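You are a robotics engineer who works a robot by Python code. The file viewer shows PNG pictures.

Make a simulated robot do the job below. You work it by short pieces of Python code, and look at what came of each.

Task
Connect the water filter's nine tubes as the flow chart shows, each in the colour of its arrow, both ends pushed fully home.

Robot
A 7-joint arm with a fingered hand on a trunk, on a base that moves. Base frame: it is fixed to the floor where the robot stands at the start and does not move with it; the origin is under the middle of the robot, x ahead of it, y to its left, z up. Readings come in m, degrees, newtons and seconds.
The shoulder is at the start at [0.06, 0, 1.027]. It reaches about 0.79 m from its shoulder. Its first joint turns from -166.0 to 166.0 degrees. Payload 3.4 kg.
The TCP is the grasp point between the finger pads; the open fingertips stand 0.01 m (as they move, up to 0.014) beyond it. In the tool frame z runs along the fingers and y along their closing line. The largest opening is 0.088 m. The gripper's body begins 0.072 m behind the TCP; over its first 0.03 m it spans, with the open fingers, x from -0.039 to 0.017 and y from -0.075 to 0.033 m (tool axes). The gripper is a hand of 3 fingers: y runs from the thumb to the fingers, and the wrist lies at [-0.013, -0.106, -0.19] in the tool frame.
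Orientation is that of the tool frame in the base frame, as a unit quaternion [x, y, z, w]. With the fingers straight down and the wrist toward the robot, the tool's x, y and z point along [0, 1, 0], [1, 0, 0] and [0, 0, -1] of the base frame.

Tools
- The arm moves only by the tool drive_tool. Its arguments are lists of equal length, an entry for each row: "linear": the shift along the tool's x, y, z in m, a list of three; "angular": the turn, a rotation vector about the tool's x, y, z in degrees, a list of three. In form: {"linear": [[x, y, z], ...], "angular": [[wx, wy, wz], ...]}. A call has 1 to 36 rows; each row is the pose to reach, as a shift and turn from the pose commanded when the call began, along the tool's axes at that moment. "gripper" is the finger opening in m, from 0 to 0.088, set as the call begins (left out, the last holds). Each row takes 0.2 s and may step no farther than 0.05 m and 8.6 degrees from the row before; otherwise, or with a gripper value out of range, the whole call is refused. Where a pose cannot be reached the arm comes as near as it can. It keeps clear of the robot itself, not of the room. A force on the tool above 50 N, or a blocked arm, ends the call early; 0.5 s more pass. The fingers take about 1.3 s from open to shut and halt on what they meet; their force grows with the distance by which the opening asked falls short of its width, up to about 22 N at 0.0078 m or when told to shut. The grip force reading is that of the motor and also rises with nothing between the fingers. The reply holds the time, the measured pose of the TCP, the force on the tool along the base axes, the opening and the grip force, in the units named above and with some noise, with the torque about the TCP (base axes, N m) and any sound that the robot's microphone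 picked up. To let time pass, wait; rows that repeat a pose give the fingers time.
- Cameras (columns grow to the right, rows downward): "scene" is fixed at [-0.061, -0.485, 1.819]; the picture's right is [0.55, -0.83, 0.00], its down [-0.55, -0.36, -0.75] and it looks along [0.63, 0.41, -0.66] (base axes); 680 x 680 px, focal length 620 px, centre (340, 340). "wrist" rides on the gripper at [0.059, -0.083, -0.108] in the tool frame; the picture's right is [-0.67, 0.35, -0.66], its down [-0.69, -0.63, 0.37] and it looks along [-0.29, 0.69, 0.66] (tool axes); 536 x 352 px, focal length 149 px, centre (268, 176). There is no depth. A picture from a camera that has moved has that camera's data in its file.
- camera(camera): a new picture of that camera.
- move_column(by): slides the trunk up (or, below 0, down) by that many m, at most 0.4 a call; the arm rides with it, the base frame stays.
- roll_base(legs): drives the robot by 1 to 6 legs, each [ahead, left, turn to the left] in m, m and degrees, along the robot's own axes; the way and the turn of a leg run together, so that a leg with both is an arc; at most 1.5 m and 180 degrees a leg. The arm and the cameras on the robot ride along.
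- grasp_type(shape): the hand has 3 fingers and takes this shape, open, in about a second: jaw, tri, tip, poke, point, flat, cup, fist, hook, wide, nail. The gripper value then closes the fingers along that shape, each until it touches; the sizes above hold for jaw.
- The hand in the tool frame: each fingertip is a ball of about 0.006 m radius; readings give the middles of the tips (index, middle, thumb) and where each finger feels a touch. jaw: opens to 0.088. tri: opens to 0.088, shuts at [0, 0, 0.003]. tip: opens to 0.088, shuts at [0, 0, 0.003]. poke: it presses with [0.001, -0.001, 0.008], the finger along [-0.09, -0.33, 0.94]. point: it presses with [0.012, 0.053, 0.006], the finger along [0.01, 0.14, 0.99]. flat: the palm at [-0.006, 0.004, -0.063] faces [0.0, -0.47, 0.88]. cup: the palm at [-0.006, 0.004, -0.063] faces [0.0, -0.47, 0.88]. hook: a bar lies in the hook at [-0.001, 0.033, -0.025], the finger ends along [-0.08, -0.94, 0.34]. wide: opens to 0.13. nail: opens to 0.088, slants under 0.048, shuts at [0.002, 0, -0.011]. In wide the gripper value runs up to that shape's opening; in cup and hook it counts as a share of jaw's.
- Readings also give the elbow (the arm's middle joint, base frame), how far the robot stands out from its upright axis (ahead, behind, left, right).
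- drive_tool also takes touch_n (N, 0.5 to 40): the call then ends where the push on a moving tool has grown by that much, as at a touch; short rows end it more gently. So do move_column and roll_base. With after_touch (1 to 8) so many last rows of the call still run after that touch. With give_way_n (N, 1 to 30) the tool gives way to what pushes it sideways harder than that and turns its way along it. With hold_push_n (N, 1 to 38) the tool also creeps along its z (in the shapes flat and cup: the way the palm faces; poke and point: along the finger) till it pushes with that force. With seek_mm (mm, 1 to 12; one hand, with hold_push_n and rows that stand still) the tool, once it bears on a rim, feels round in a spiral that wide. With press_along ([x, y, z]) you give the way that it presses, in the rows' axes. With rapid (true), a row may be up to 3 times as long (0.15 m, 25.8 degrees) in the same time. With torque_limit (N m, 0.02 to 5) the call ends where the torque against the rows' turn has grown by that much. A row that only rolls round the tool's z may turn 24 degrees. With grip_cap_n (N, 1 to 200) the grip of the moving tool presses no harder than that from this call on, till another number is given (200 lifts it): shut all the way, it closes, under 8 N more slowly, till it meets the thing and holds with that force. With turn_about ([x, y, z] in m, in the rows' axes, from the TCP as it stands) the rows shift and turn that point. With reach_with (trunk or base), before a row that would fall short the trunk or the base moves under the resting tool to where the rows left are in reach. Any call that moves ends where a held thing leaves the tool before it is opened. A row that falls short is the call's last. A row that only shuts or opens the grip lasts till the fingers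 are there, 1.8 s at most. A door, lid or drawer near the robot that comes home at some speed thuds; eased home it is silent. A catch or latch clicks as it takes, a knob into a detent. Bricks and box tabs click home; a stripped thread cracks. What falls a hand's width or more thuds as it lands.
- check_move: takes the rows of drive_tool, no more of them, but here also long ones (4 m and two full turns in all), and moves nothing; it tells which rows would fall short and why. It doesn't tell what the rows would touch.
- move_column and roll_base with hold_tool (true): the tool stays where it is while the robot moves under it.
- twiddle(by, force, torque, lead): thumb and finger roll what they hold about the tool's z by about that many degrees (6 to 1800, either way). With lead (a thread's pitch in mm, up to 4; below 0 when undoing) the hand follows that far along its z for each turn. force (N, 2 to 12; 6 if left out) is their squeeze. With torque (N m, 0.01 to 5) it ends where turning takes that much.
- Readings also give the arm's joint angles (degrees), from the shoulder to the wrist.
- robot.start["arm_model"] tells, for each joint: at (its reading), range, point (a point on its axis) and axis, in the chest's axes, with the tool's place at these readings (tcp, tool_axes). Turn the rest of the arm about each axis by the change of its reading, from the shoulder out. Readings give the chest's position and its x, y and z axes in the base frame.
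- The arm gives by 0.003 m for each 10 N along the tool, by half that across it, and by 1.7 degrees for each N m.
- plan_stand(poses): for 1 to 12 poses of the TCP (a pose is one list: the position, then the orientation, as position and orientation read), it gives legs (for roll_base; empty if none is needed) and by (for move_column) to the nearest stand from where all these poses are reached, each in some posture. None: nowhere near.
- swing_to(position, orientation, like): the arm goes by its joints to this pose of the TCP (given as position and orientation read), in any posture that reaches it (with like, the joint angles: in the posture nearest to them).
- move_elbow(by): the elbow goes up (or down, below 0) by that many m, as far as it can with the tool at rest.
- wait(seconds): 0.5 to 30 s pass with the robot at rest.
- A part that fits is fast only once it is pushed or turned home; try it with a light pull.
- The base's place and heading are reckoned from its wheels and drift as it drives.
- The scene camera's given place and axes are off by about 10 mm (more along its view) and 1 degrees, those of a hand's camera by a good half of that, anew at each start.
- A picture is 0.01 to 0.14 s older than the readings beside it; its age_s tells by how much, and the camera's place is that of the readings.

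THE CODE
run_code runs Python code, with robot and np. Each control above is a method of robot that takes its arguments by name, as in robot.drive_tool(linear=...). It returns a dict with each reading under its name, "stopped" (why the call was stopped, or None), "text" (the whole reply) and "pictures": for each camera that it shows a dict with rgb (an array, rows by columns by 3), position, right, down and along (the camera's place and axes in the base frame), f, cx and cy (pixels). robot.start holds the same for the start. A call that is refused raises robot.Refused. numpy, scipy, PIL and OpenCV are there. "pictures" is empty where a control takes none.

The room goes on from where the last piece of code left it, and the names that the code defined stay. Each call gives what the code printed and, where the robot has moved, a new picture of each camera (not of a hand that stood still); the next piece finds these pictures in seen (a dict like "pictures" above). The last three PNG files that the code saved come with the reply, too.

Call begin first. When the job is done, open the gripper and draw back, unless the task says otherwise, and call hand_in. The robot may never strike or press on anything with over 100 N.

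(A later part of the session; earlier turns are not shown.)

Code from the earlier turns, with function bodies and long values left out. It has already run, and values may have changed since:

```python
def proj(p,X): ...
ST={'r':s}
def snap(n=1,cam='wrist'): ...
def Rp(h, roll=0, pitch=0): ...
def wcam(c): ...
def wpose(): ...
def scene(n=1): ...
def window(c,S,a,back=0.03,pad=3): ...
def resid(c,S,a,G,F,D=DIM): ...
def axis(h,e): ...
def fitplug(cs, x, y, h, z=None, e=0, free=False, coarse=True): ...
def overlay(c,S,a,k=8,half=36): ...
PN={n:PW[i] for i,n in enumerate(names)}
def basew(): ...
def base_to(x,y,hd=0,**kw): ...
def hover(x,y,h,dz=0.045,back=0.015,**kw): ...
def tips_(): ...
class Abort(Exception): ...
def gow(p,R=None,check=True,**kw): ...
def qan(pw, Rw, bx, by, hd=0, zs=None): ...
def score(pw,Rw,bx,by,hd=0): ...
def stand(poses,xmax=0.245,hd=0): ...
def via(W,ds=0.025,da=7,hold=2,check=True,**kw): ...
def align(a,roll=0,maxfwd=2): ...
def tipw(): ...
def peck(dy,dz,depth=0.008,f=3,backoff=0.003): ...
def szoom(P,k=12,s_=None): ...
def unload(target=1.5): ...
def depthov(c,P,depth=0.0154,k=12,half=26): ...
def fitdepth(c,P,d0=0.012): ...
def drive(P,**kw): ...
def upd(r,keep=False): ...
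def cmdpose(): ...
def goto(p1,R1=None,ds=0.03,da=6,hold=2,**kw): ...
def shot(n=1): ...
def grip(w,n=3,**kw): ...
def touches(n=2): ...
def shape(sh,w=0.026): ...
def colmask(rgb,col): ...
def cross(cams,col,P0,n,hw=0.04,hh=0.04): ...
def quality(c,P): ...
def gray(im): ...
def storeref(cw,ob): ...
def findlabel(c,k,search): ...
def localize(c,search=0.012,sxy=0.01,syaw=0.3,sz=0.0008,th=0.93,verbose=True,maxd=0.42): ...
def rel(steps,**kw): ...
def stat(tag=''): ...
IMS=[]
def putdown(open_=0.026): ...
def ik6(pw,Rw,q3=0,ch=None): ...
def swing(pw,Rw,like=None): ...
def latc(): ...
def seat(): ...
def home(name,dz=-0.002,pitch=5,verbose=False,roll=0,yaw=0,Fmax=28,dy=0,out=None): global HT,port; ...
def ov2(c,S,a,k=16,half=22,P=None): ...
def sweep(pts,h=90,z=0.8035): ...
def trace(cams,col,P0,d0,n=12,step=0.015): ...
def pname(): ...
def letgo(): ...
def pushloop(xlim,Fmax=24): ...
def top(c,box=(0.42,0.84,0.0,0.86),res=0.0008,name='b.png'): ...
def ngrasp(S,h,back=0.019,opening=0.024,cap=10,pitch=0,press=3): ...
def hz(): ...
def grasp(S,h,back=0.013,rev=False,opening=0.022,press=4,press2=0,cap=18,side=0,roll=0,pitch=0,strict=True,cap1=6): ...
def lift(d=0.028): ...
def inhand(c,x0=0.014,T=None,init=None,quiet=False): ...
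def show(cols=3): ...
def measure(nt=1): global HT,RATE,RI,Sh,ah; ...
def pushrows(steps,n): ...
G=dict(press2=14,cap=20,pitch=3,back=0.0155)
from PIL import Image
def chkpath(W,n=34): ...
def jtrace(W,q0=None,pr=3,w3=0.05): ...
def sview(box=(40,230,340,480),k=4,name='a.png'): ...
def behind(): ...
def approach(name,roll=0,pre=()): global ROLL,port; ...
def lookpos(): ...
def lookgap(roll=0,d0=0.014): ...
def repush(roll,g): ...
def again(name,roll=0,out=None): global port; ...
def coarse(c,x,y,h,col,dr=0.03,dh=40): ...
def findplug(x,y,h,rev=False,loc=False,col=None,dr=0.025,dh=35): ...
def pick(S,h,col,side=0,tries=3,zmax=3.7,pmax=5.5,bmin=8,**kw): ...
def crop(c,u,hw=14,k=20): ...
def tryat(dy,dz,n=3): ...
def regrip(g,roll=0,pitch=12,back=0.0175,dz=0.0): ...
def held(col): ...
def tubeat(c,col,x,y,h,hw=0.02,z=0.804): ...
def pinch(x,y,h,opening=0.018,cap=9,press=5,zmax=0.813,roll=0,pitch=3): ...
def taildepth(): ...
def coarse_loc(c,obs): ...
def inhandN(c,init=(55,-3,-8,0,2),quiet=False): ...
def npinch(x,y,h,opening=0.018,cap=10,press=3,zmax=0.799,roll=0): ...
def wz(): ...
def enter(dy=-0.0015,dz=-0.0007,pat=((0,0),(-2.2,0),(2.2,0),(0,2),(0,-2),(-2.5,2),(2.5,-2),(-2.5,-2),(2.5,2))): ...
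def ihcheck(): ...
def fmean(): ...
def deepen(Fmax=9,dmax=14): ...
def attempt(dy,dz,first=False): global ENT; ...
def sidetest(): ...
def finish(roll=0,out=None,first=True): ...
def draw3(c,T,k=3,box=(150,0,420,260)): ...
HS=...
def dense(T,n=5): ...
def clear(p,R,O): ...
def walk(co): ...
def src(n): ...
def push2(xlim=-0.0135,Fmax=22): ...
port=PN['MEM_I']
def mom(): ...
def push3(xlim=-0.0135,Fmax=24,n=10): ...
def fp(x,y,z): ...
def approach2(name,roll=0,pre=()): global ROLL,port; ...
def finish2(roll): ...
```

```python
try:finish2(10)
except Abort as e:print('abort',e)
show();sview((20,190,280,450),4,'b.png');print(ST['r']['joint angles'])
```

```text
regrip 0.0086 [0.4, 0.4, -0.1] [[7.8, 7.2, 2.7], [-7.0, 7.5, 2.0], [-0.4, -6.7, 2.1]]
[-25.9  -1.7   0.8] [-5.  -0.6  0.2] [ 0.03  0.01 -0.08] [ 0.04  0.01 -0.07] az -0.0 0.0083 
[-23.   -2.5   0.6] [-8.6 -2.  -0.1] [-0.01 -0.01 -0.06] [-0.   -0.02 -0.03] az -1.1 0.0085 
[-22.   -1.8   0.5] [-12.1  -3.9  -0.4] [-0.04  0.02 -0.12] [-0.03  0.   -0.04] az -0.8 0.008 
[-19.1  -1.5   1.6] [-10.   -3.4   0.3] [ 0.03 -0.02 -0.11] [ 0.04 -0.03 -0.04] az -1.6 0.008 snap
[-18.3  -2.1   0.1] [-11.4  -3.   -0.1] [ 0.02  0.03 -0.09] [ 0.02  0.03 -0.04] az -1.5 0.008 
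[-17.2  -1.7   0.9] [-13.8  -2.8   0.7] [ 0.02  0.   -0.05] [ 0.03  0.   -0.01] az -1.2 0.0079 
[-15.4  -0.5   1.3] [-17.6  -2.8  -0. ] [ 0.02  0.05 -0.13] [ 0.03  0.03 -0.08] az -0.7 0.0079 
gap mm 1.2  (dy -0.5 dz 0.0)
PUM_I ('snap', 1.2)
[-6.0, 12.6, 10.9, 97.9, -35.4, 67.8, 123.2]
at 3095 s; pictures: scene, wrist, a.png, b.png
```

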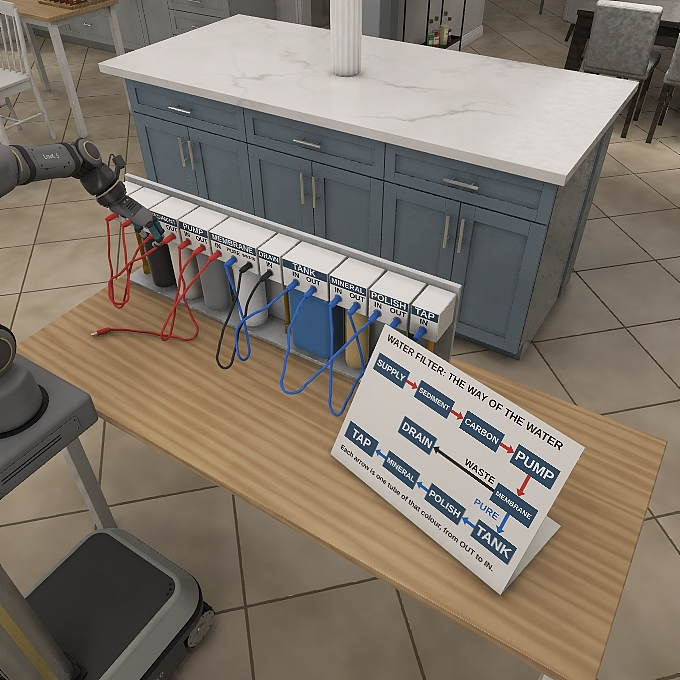

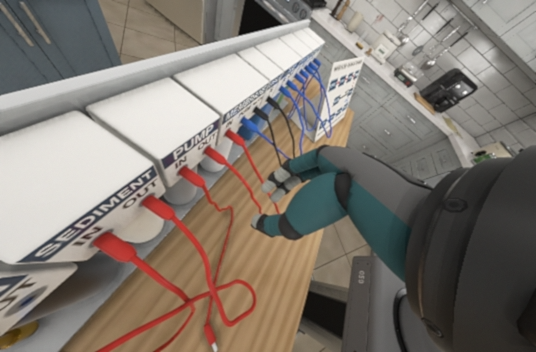

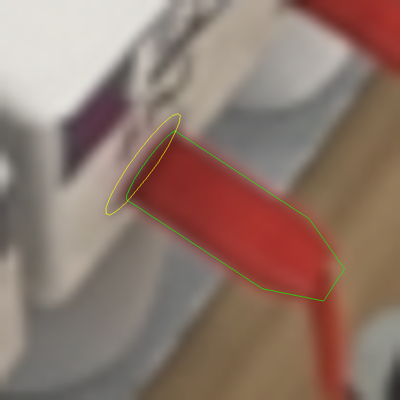

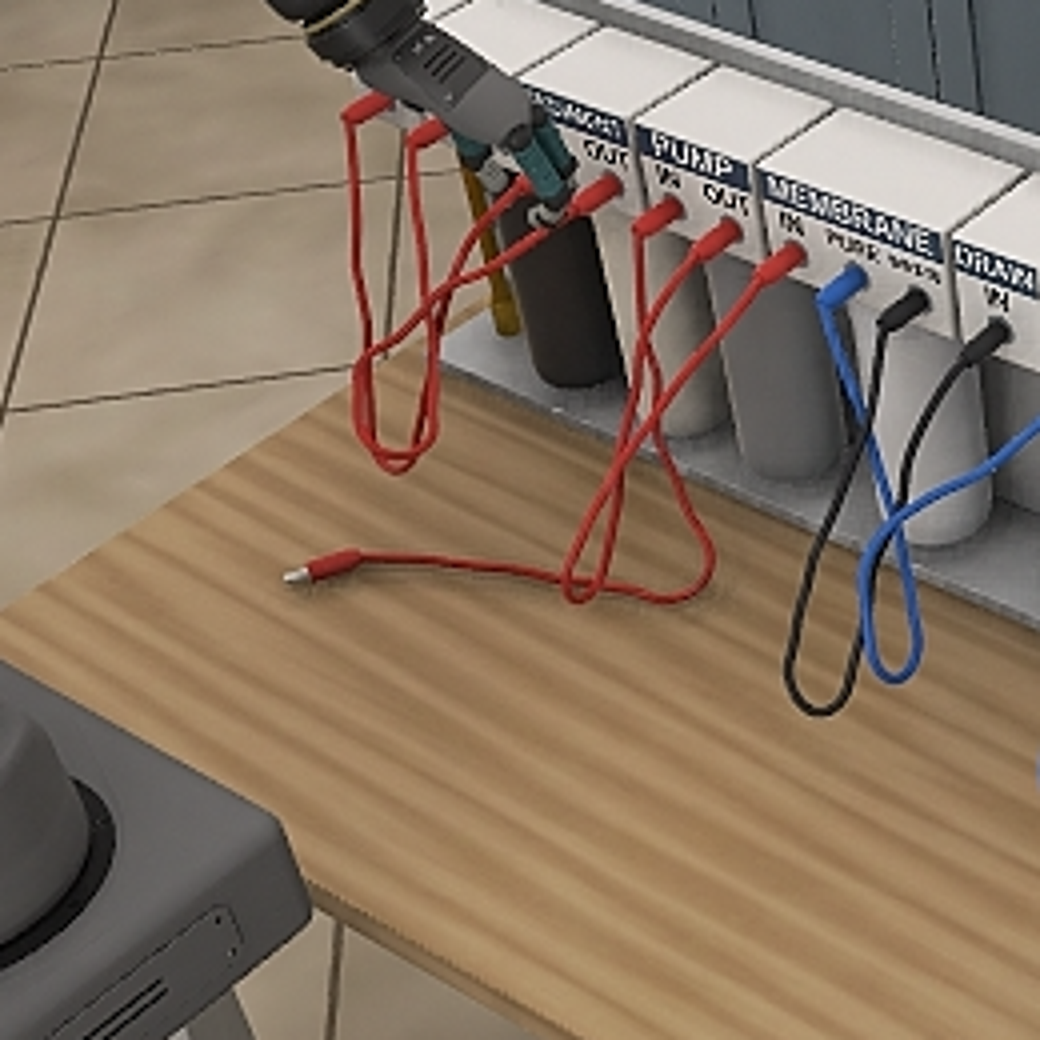

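```python
via([([0.65,0.54,1.08],Rp(30,14,10))])
base_to(0.255,0.485)
via([([0.68,0.56,1.06],Rp(30,14,10))]);c=shot(2);localize(c);c1=wcam(c);print(basew())
W=[([0.62,0.63,1.06],Rp(75,18,5)),([0.585,0.70,1.0],Rp(115,15,0))];jtrace(W,ST['r']['joint angles'],5)
via(W);c2=wcam(shot(2));s=scene(2)
top(c2,(0.48,0.84,0.4,0.86),0.0005)
sc,P,h=coarse(c2,0.615,0.69,140,'r');o=fitplug([c1,c2],P[0],P[1],h,free=True);print(sc,o)
```

```text
base [ 0.254  0.485 -0.209] None
loc ports [2] labels [2, 3, 4, 5, 6, 7] d [-0.1 -0.2  0.7  0.1] rms 0.4 yaw 6.39
(np.float64(0.2541855044018234), np.float64(0.4861703510498113), np.float64(-0.29426302221426326))
0 [0.675 0.569 1.06 ] 34 [ -5.  -5.  14. 121. -24.  51.  90.] 0.0
5 [0.645 0.603 1.06 ] 57 [ -9.  -9.  13. 124. -16.  48.  65.] 0.0
10 [0.616 0.638 1.053] 79 [-14. -10.  12. 126.  -9.  45.  43.] 0.0002
15 [0.597 0.677 1.02 ] 102 [-20.  -6.  14. 130.  -8.  36.  28.] 0.0002
18 [0.585 0.7   1.   ] 115 [-22.  -3.  16. 130.  -8.  31.  19.] 0.0
1.194553926255968 (array([0.6189, 0.6867, 0.8087]), np.float64(151.1150587360344), np.float64(-0.6187702695095595), np.float64(0.6317683186726741))
at 3103 s; pictures: scene, wrist, b.png
```

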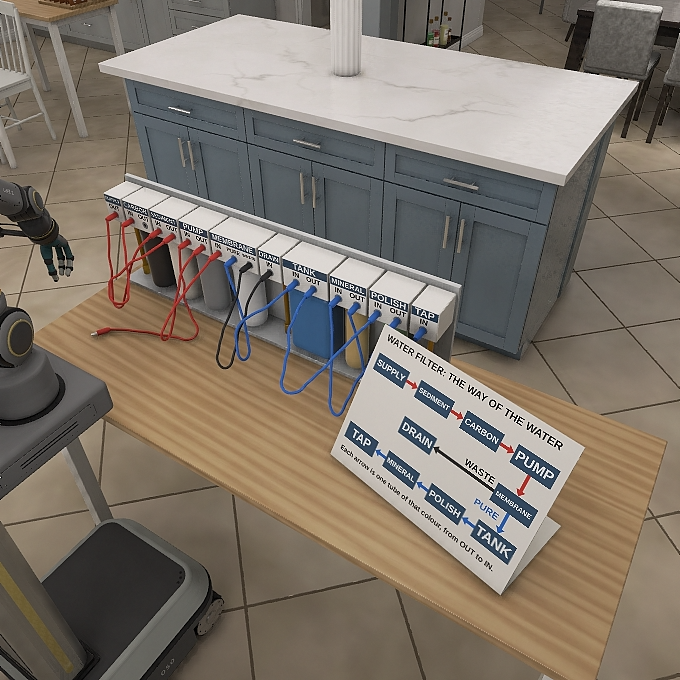

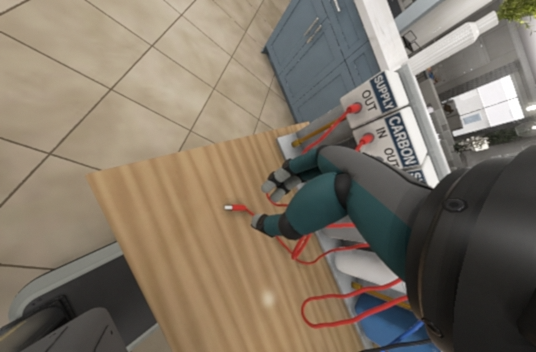

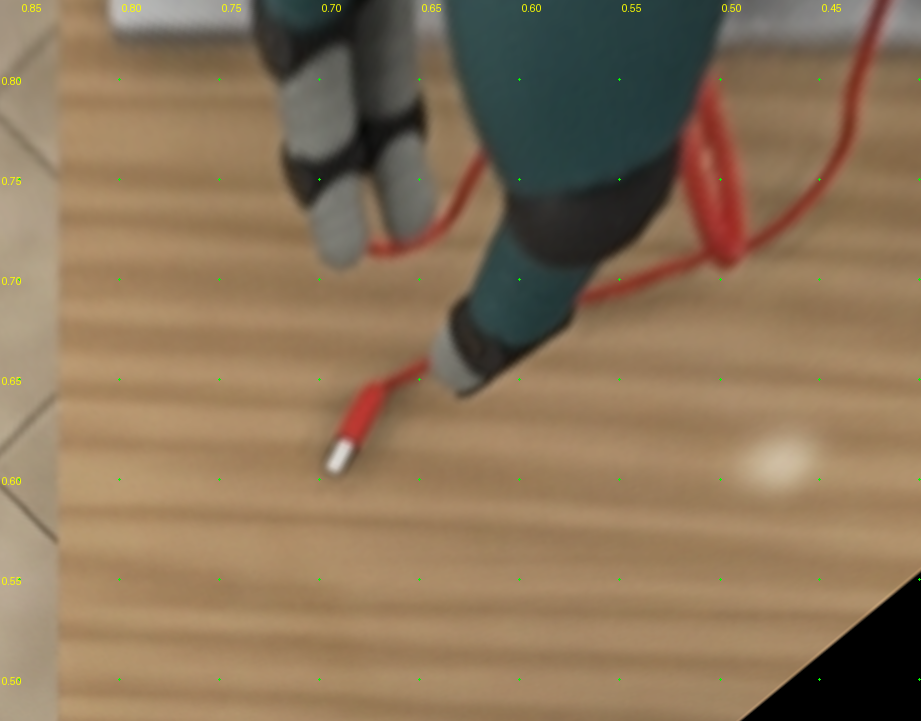

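```python
T1=trace([c1,s],'r',PN['SED_O']+[-0.036,0,0],[-1,0.2,-0.4],n=14,step=0.015)
T2=trace([c1,s],'r',PN['CAR_I']+[-0.036,0,0],[-0.5,-0.4,-0.8],n=15,step=0.015)
T3=trace([c1,s],'r',PN['SED_I']+[-0.036,0,0],[-1,0.2,-0.5],n=15,step=0.015)
T4=trace([c1,s],'r',PN['SUP_O']+[-0.036,0,0],[-0.5,-0.2,-0.8],n=15,step=0.015)
for T in (T1,T2,T3,T4):print(T[::2].round(3).tolist())
im=Image.fromarray(c1['rgb']).resize((1072,704));from PIL import ImageDraw;d=ImageDraw.Draw(im)
for T,col in zip((T1,T2,T3,T4),('lime','yellow','cyan','white')):
    for p in T:u=proj(c1,p)*2+0.5;d.ellipse([u[0]-2,u[1]-2,u[0]+2,u[1]+2],fill=col)
im.save('a.png')
```

```text
[[0.789, 0.569, 1.022], [0.761, 0.575, 1.013], [0.734, 0.585, 1.004], [0.71, 0.603, 0.993], [0.684, 0.612, 0.98], [0.663, 0.627, 0.963], [0.639, 0.615, 0.938], [0.624, 0.601, 0.915]]
[[0.789, 0.711, 1.022], [0.773, 0.692, 1.004], [0.755, 0.672, 0.99], [0.736, 0.654, 0.975], [0.721, 0.632, 0.958], [0.697, 0.615, 0.947], [0.674, 0.595, 0.943], [0.648, 0.582, 0.932]]
[[0.789, 0.615, 1.022], [0.763, 0.62, 1.008], [0.739, 0.623, 0.99], [0.718, 0.633, 0.969], [0.694, 0.645, 0.954], [0.689, 0.67, 0.929], [0.691, 0.68, 0.897], [0.694, 0.691, 0.87]]
[[0.789, 0.77, 1.022], [0.78, 0.758, 0.995], [0.762, 0.743, 0.974], [0.745, 0.732, 0.953], [0.73, 0.716, 0.931], [0.718, 0.711, 0.902], [0.706, 0.704, 0.875], [0.696, 0.697, 0.848]]
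at 3103 s; pictures: a.png
```

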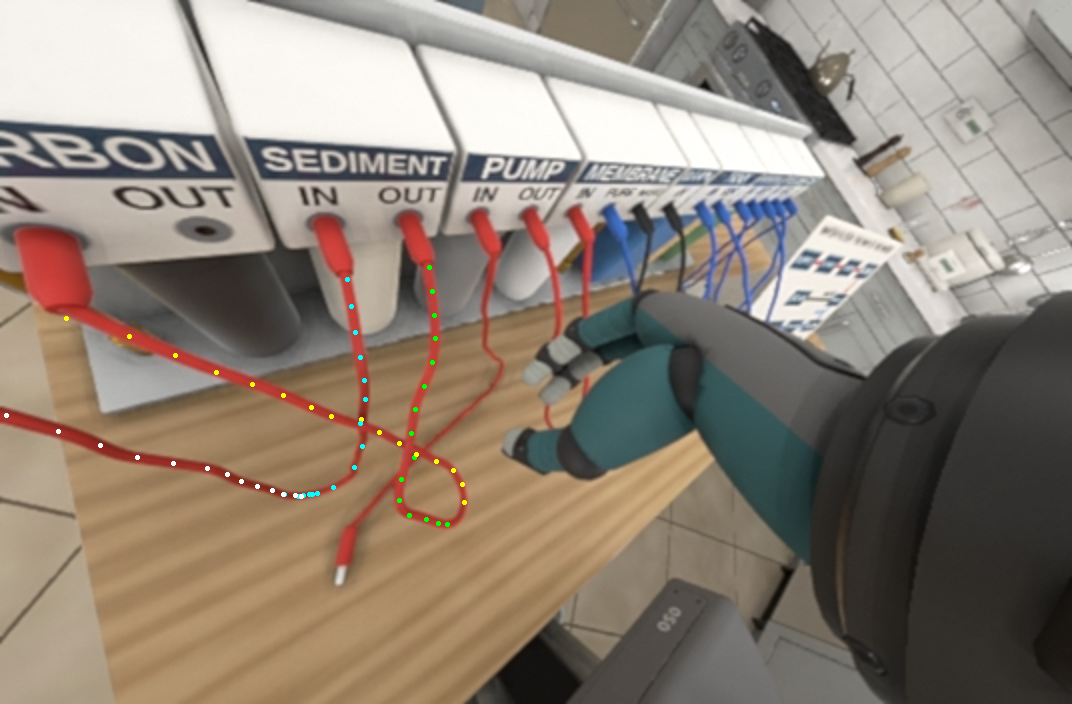

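```python
W=[([0.56,0.735,0.93],Rp(135,8,0)),([0.565,0.73,0.85],Rp(145,0,0)),([0.63,0.68,0.845],Rp(150,0,0),0.012)]
Wd=[([0.632,0.679,0.805],Rp(151,0,3))]
print(chkpath(W+Wd)[:200]);jtrace(W+Wd,ST['r']['joint angles'],5)
via(W,gripper=0.022);c=wcam(shot(2));S,h,e,rm=fitplug([c],0.619,0.687,151);print(S,h,rm);IMS.append(overlay(c,S,axis(h,e)))
show();sview((20,190,280,450),4,'b.png');print(ST['r']['joint angles'],ST['r']['wrist_force'])
```

```text
every row is in reach
fingertips at the last pose, as now bent (base frame): [[0.567, 0.73, 0.801], [0.581, 0.724, 0.8], [0.56, 0.693, 0.803]]
0 [0.581 0.708 0.987] 119 [-22.  -2.  17. 132.  -8.  26.  17.] 0.0
5 [0.561 0.734 0.914] 137 [-22.  10.  20. 140.  -9.   1.   3.] 0.0
10 [0.578 0.72  0.849] 146 [-14.  27.  19. 140. -24. -21.  -3.] 0.0
15 [0.631 0.68  0.832] 150 [ 10.  38.  28. 130. -54. -14.   5.] 0.0
17 [0.632 0.679 0.805] 151 [ 10.  44.  27. 127. -57. -15.   4.] 0.0
[0.618  0.6876 0.8081] 150.89842430411542 1.4653422970759953
[14.5, 36.0, 33.5, 131.6, -50.3, -11.6, 1.0] [0.1, 0.9, 0.8]
at 3107 s; pictures: scene, wrist, a.png, b.png
```

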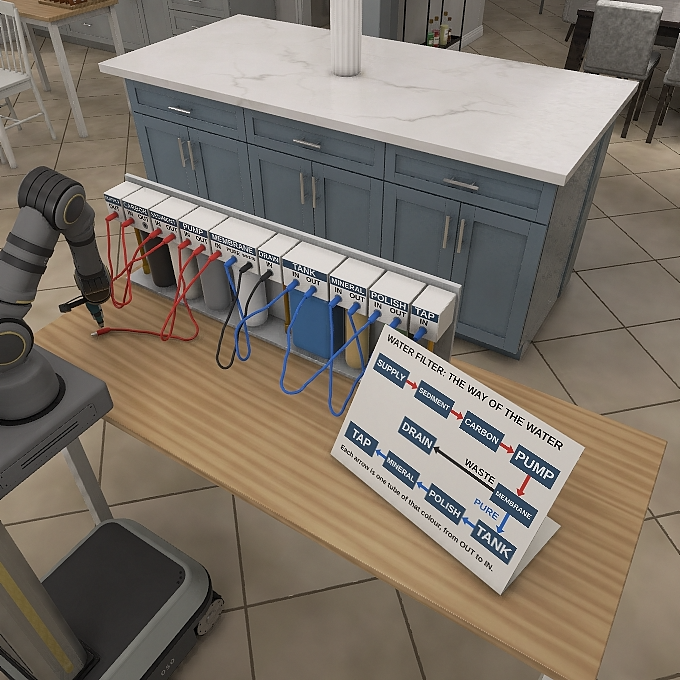

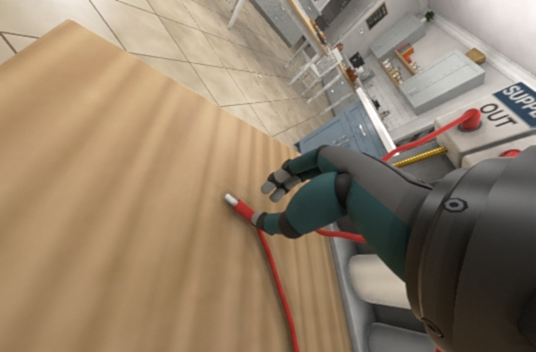

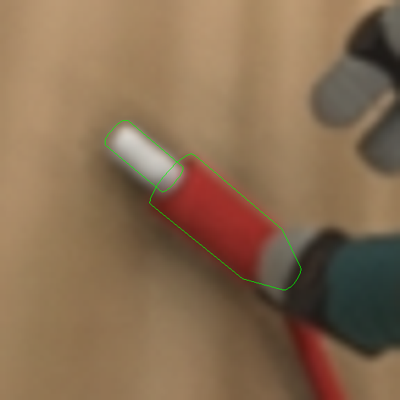

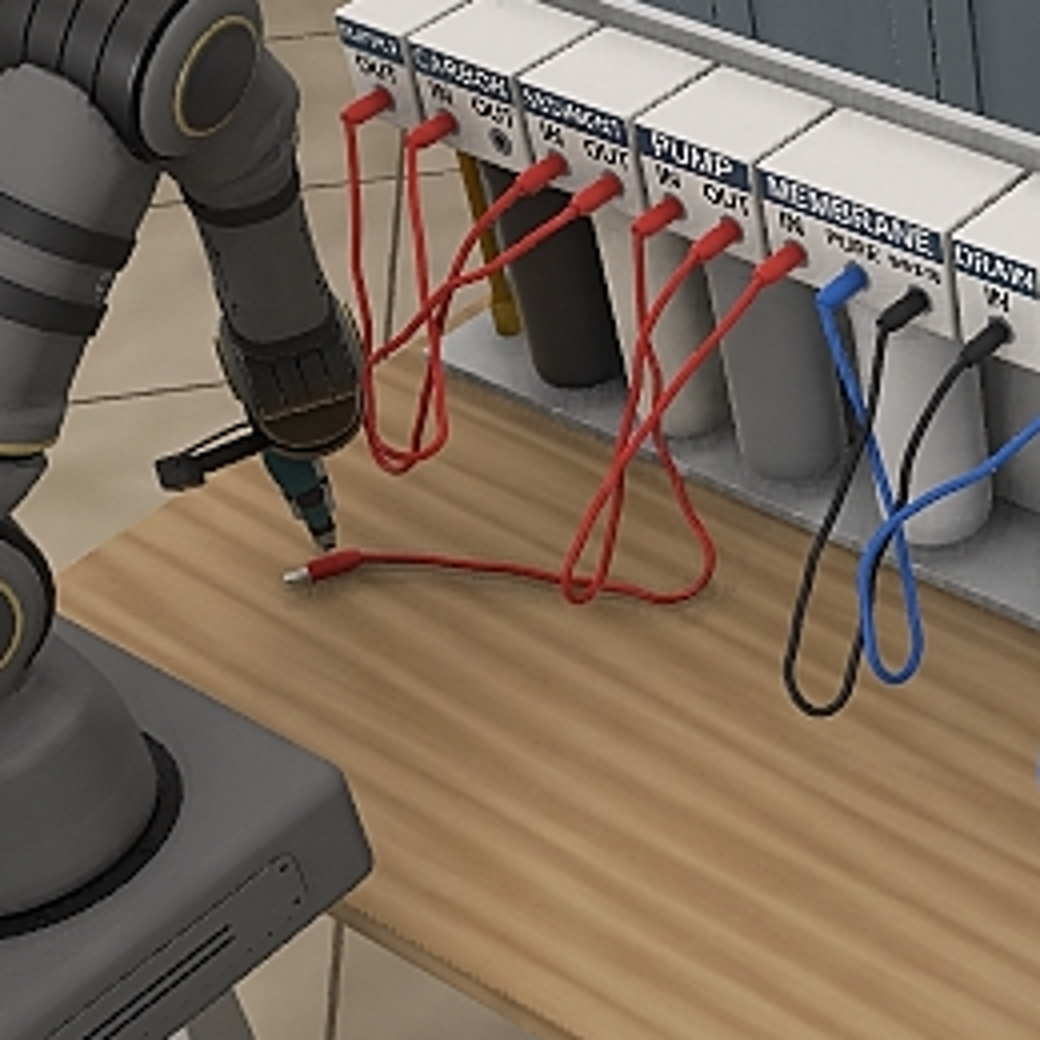

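```python
grasp(S,h,strict=False,**G);lift(0.022);T=touches(1);ihc=inhand(snap(),x0=0.0155,T=T);IMS.append(ihc[2]);print(T,ST['r']['width'])
show();print(ST['r']['joint angles'])
Wc=[([0.57,0.70,0.85],Rp(138,3,3)),([0.555,0.68,0.95],Rp(112,18,4)),([0.585,0.66,1.04],Rp(70,25,6)),([0.66,0.665,1.045],Rp(28,22,10)),([0.725,0.6655,1.028],Rp(0,20,10)),([0.812,0.6655,1.022],Rp(0,20,5))]
print(chkpath(Wc)[:200]);jtrace(Wc,ST['r']['joint angles'],5)
```

```text
dz 1.4 -> 0.6 Fz 11 shut 0.0091 20.1 [[5.9, 7.1, 6.4], [-8.9, 4.9, 2.8], [0.9, -9.5, 2.4]]
t 3117.3 inhand: back 13.6 y -0.9 z 2.1 yaw -0.5 pitch 0.7 score 0.10 tip [29.  -1.2  2.5]
[[ 8.3   5.75  2.6 ]
 [-9.15  6.1   2.9 ]
 [-0.25 -7.85  2.  ]] 0.0087
[17.4, 42.9, 35.3, 128.1, -54.8, -9.7, 1.4]
every row is in reach
fingertips at the last pose, as now bent (base frame): [[0.758, 0.712, 1.018], [0.741, 0.71, 1.016], [0.747, 0.729, 1.025]]
0 [0.616 0.685 0.831] 148 [  9.  37.  29. 132. -45. -14.   1.] 0.0001
5 [0.565 0.693 0.883] 129 [ -9.  15.  25. 143. -14.  -6.   7.] 0.0001
10 [0.558 0.678 0.96 ] 107 [  1.  -3.  36. 139.   0.  25.  18.] 0.0
15 [0.575 0.667 1.01 ] 84 [  5.  -9.  36. 133.   2.  40.  37.] 0.0
20 [0.602 0.661 1.041] 61 [ 10.  -8.  39. 125.  -3.  49.  61.] 0.0
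25 [0.643 0.664 1.044] 37 [ 13.   0.  44. 118. -17.  52.  95.] 0.0
30 [0.692 0.665 1.036] 14 [  6.  15.  43. 106. -33.  63. 127.] 0.0
35 [0.76  0.665 1.026] 0 [ -2.  33.  37.  84. -39.  76. 138.] 0.0
38 [0.812 0.665 1.022] 0 [ -6.  47.  34.  61. -42.  85. 130.] 0.0
at 3117 s; pictures: scene, wrist, a.png
```

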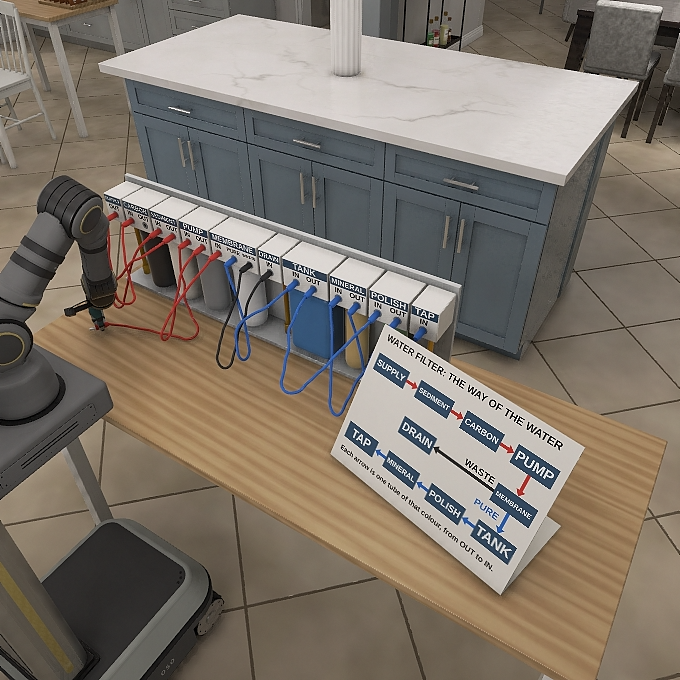

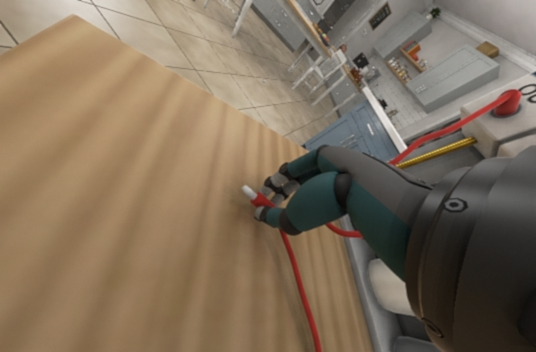

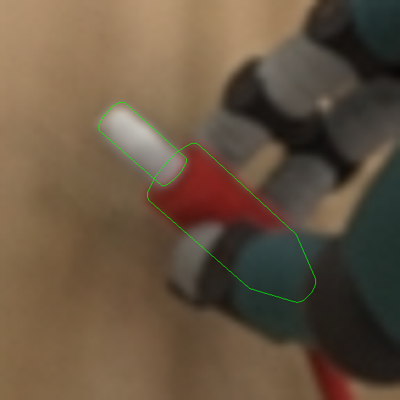

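```python
via(Wc[:3],da=7);ihcheck();sview((20,190,280,450),4,'b.png')
print(chkpath([([0.66,0.665,1.045],Rp(28,18,10)),([0.725,0.6655,1.028],Rp(0,13,10)),([0.813,0.6655,1.022],Rp(0,13,0))])[:200])
```

```text
t 3121.6 inhand: back 11.2 y -1.0 z 2.2 yaw -3.2 pitch 2.3 score 0.05 tip [26.5 -2.5  3.3]
every row is in reach
fingertips at the last pose, as now bent (base frame): [[0.755, 0.711, 1.018], [0.744, 0.707, 1.018], [0.745, 0.729, 1.024]]
at 3123 s; pictures: scene, wrist, b.png
```

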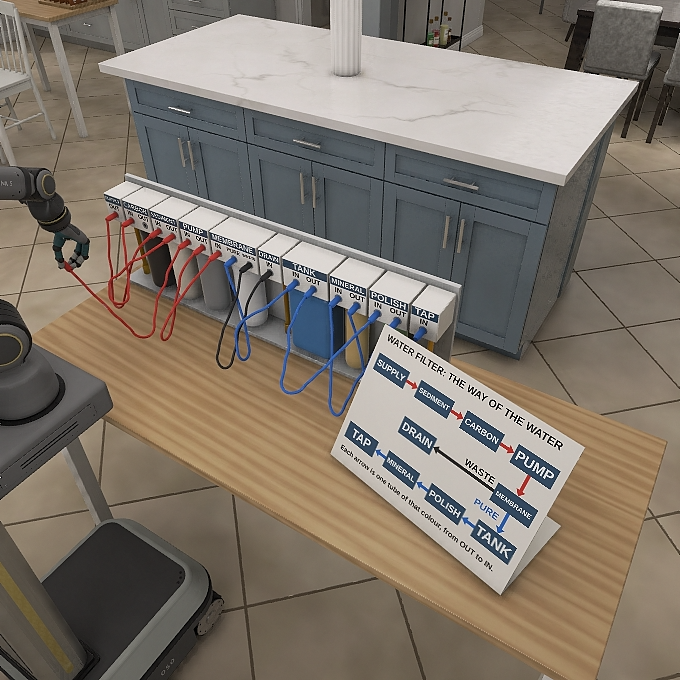

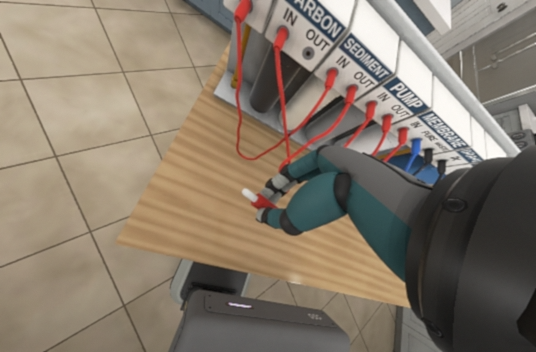

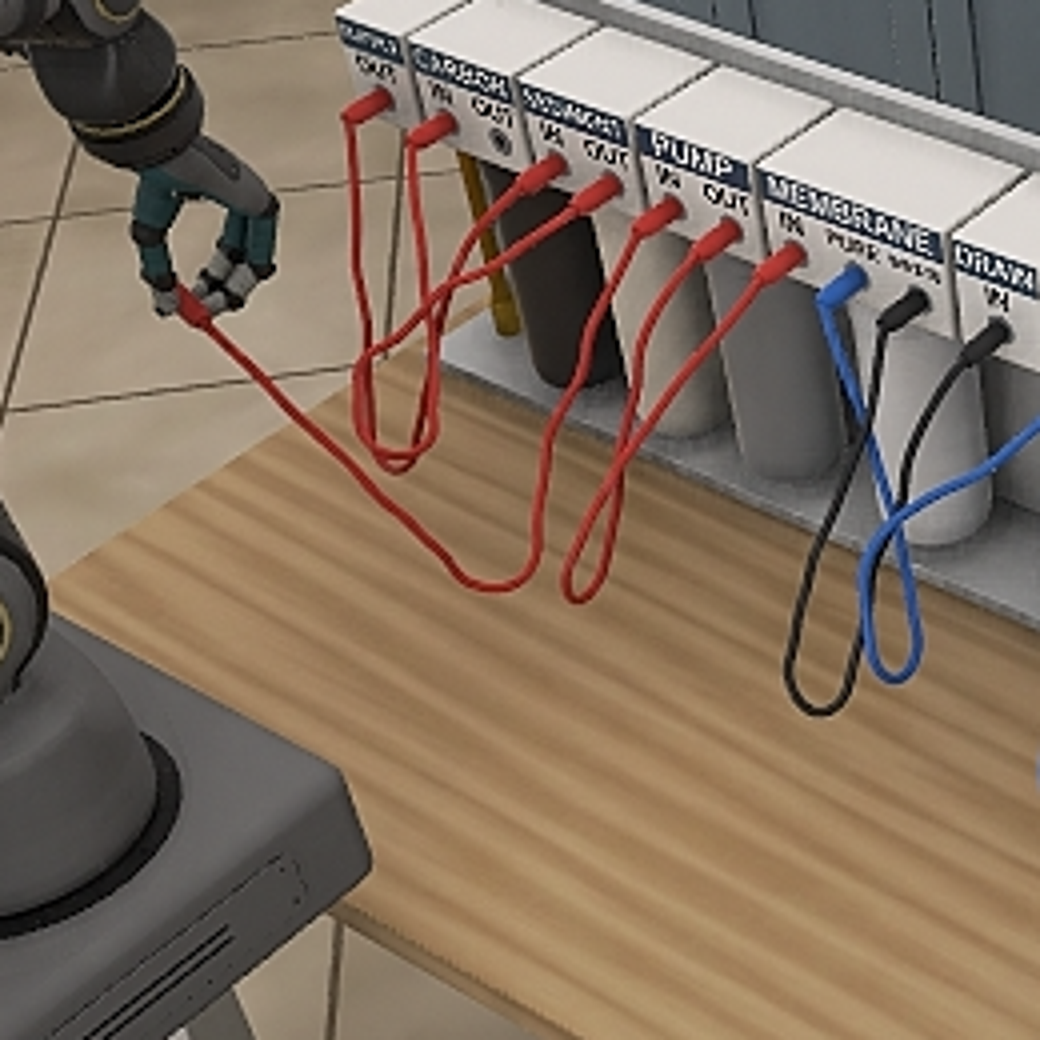

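```python
try:
    approach2('CAR_O',13,pre=[([0.66,0.665,1.045],Rp(28,18,10))])
except Abort as e:print('abort',e)
show();sview((20,190,280,450),4,'b.png');print(ST['r']['joint angles'])
```

```text
t 3129.3 inhand: back 15.2 y -0.7 z 4.2 yaw -2.5 pitch -27.9 score 0.14 tip [ 27.1  -1.9 -10.2]
abort creeping
[4.2, 33.0, 50.0, 91.3, -49.0, 82.2, 148.9]
at 3130 s; pictures: scene, wrist, b.png
```

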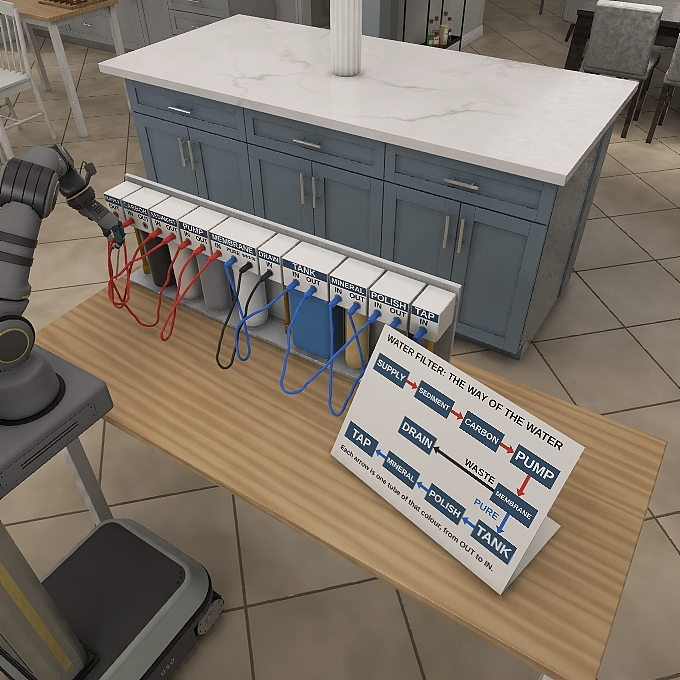

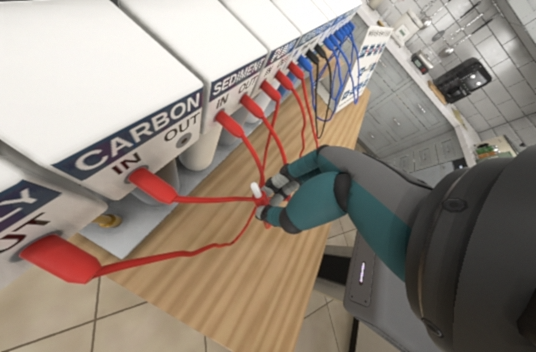

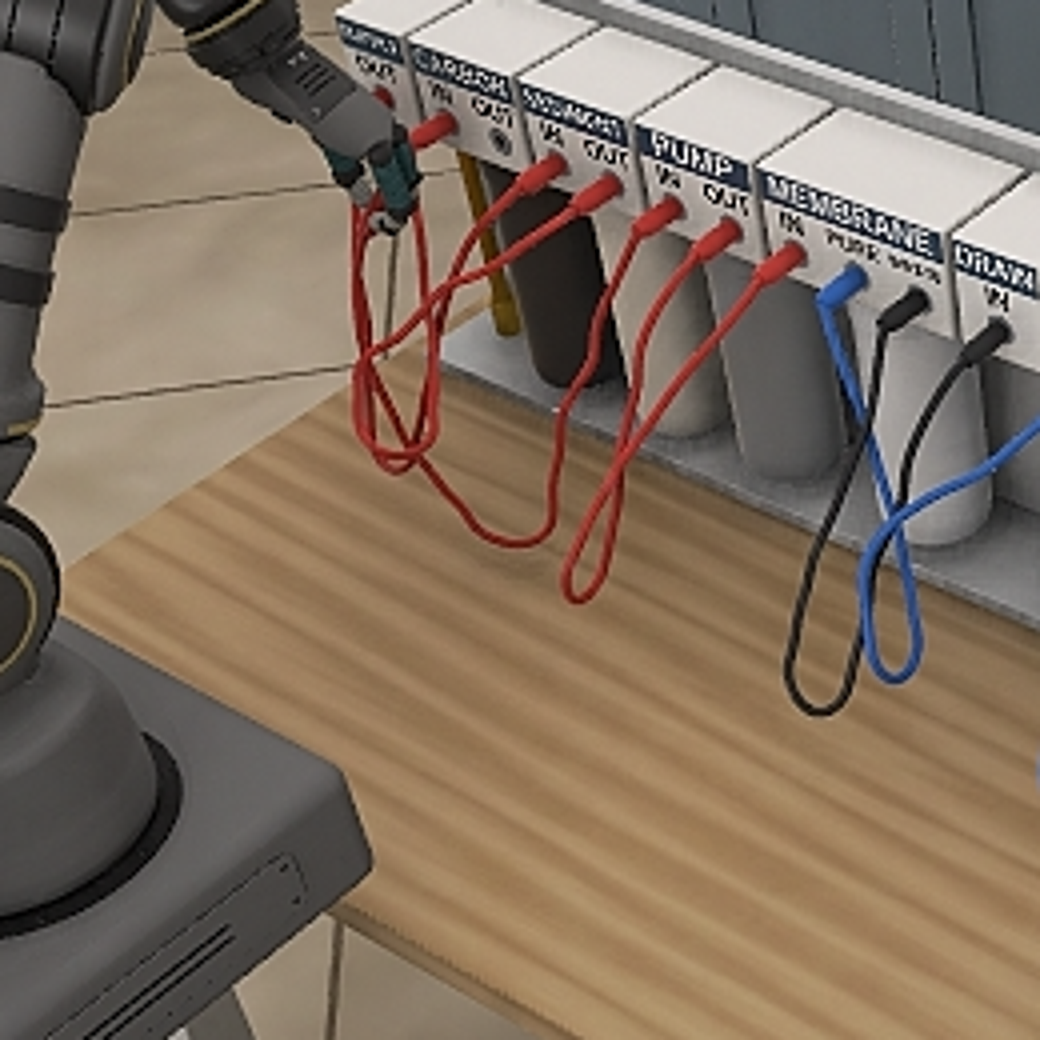

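```python
try:
    via([([0.61,0.69,1.02],Rp(50,20,15),0.04),([0.575,0.70,0.92],Rp(95,15,5),0.04),([0.58,0.70,0.83],Rp(112,0,-5),0.03)],da=8.4,check=False,hold=1)
except Abort as e:print('abort',e)
wz();print(ST['r']['width'],wpose()[0],ST['r']['joint angles'])
show();sview((20,190,280,450),4,'b.png')
```

```text
STOPPED: stopped in row 14: the held thing left the tool; the commanded pose is now the measured one
abort stopped in row 14: the held thing left the tool; the commanded pose is now the measured one
0.0 [0.5788 0.6972 0.9351] [21.8, 10.8, 63.2, 137.6, -52.0, 24.4, 87.0]
at 3134 s; pictures: scene, wrist, a.png, b.png
```

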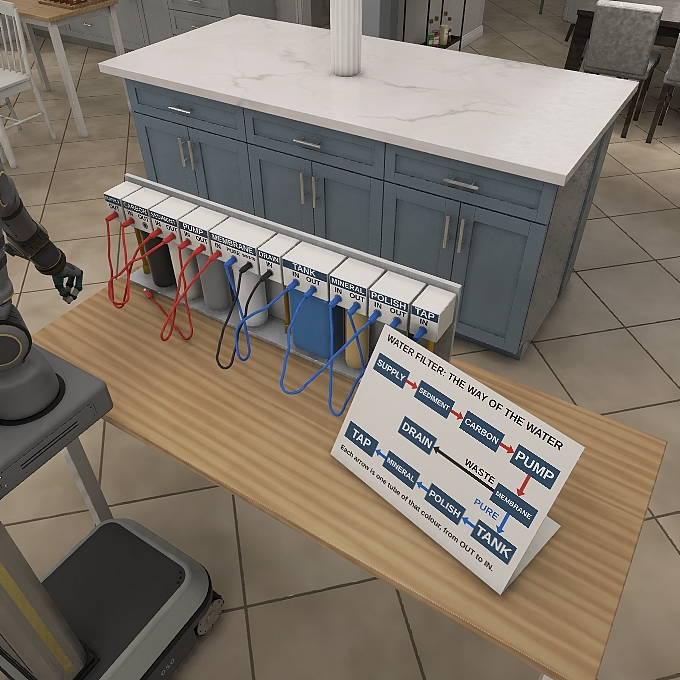

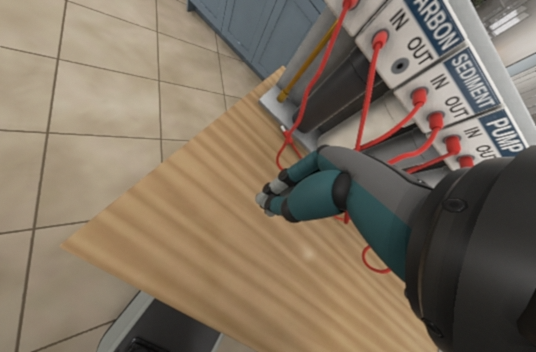

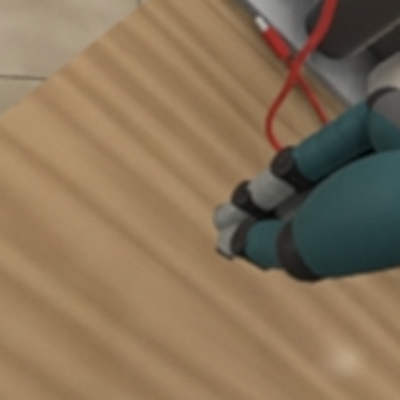

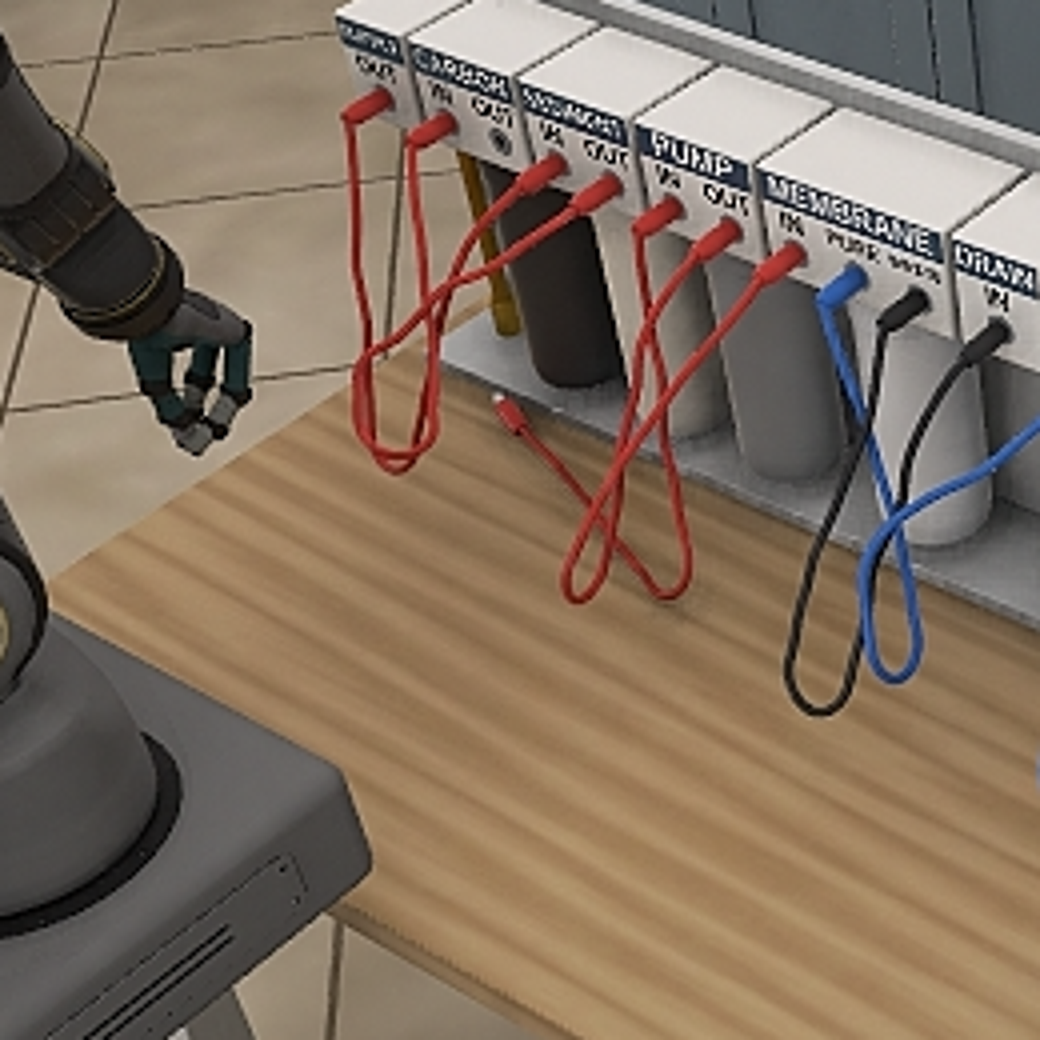

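```python
grip(0.024,2)
via([([0.60,0.66,1.03],Rp(70,20,5)),([0.67,0.55,1.06],Rp(30,14,10))]);c=shot(2);localize(c);c1=wcam(c)
via([([0.62,0.47,1.04],Rp(55,20,10))]);c2=wcam(shot(2));s=scene(2)
top(c2,(0.55,0.88,0.36,0.80),0.0004);print(HS.round(3).tolist(),ST['r']['joint angles'])
Image.fromarray(c1['rgb']).resize((1072,704)).save('a.png')
```

```text
loc ports [2] labels [3, 4, 5, 6, 7] d [ 0.1  0.1 -1.  -0.1] rms 0.2 yaw 6.3
[[-0.002, 0.02, 0.0, 0.012], [-0.002, 0.028, -0.025, 0.016], [-0.002, 0.03, -0.055, 0.018], [-0.005, 0.012, -0.085, 0.024], [-0.01, -0.025, -0.09, 0.028], [0.0, -0.02, 0.0, 0.007], [0.0, -0.034, -0.03, 0.011], [-0.005, -0.045, -0.06, 0.017], [-0.012, -0.065, -0.13, 0.04], [-0.013, -0.106, -0.19, 0.05], [0.059, -0.083, -0.108, 0.016], [0.04, -0.095, -0.14, 0.012]] [36.6, -17.4, 25.6, 135.1, 13.9, 41.5, 16.6]
at 3143 s; pictures: scene, wrist, b.png, a.png
```

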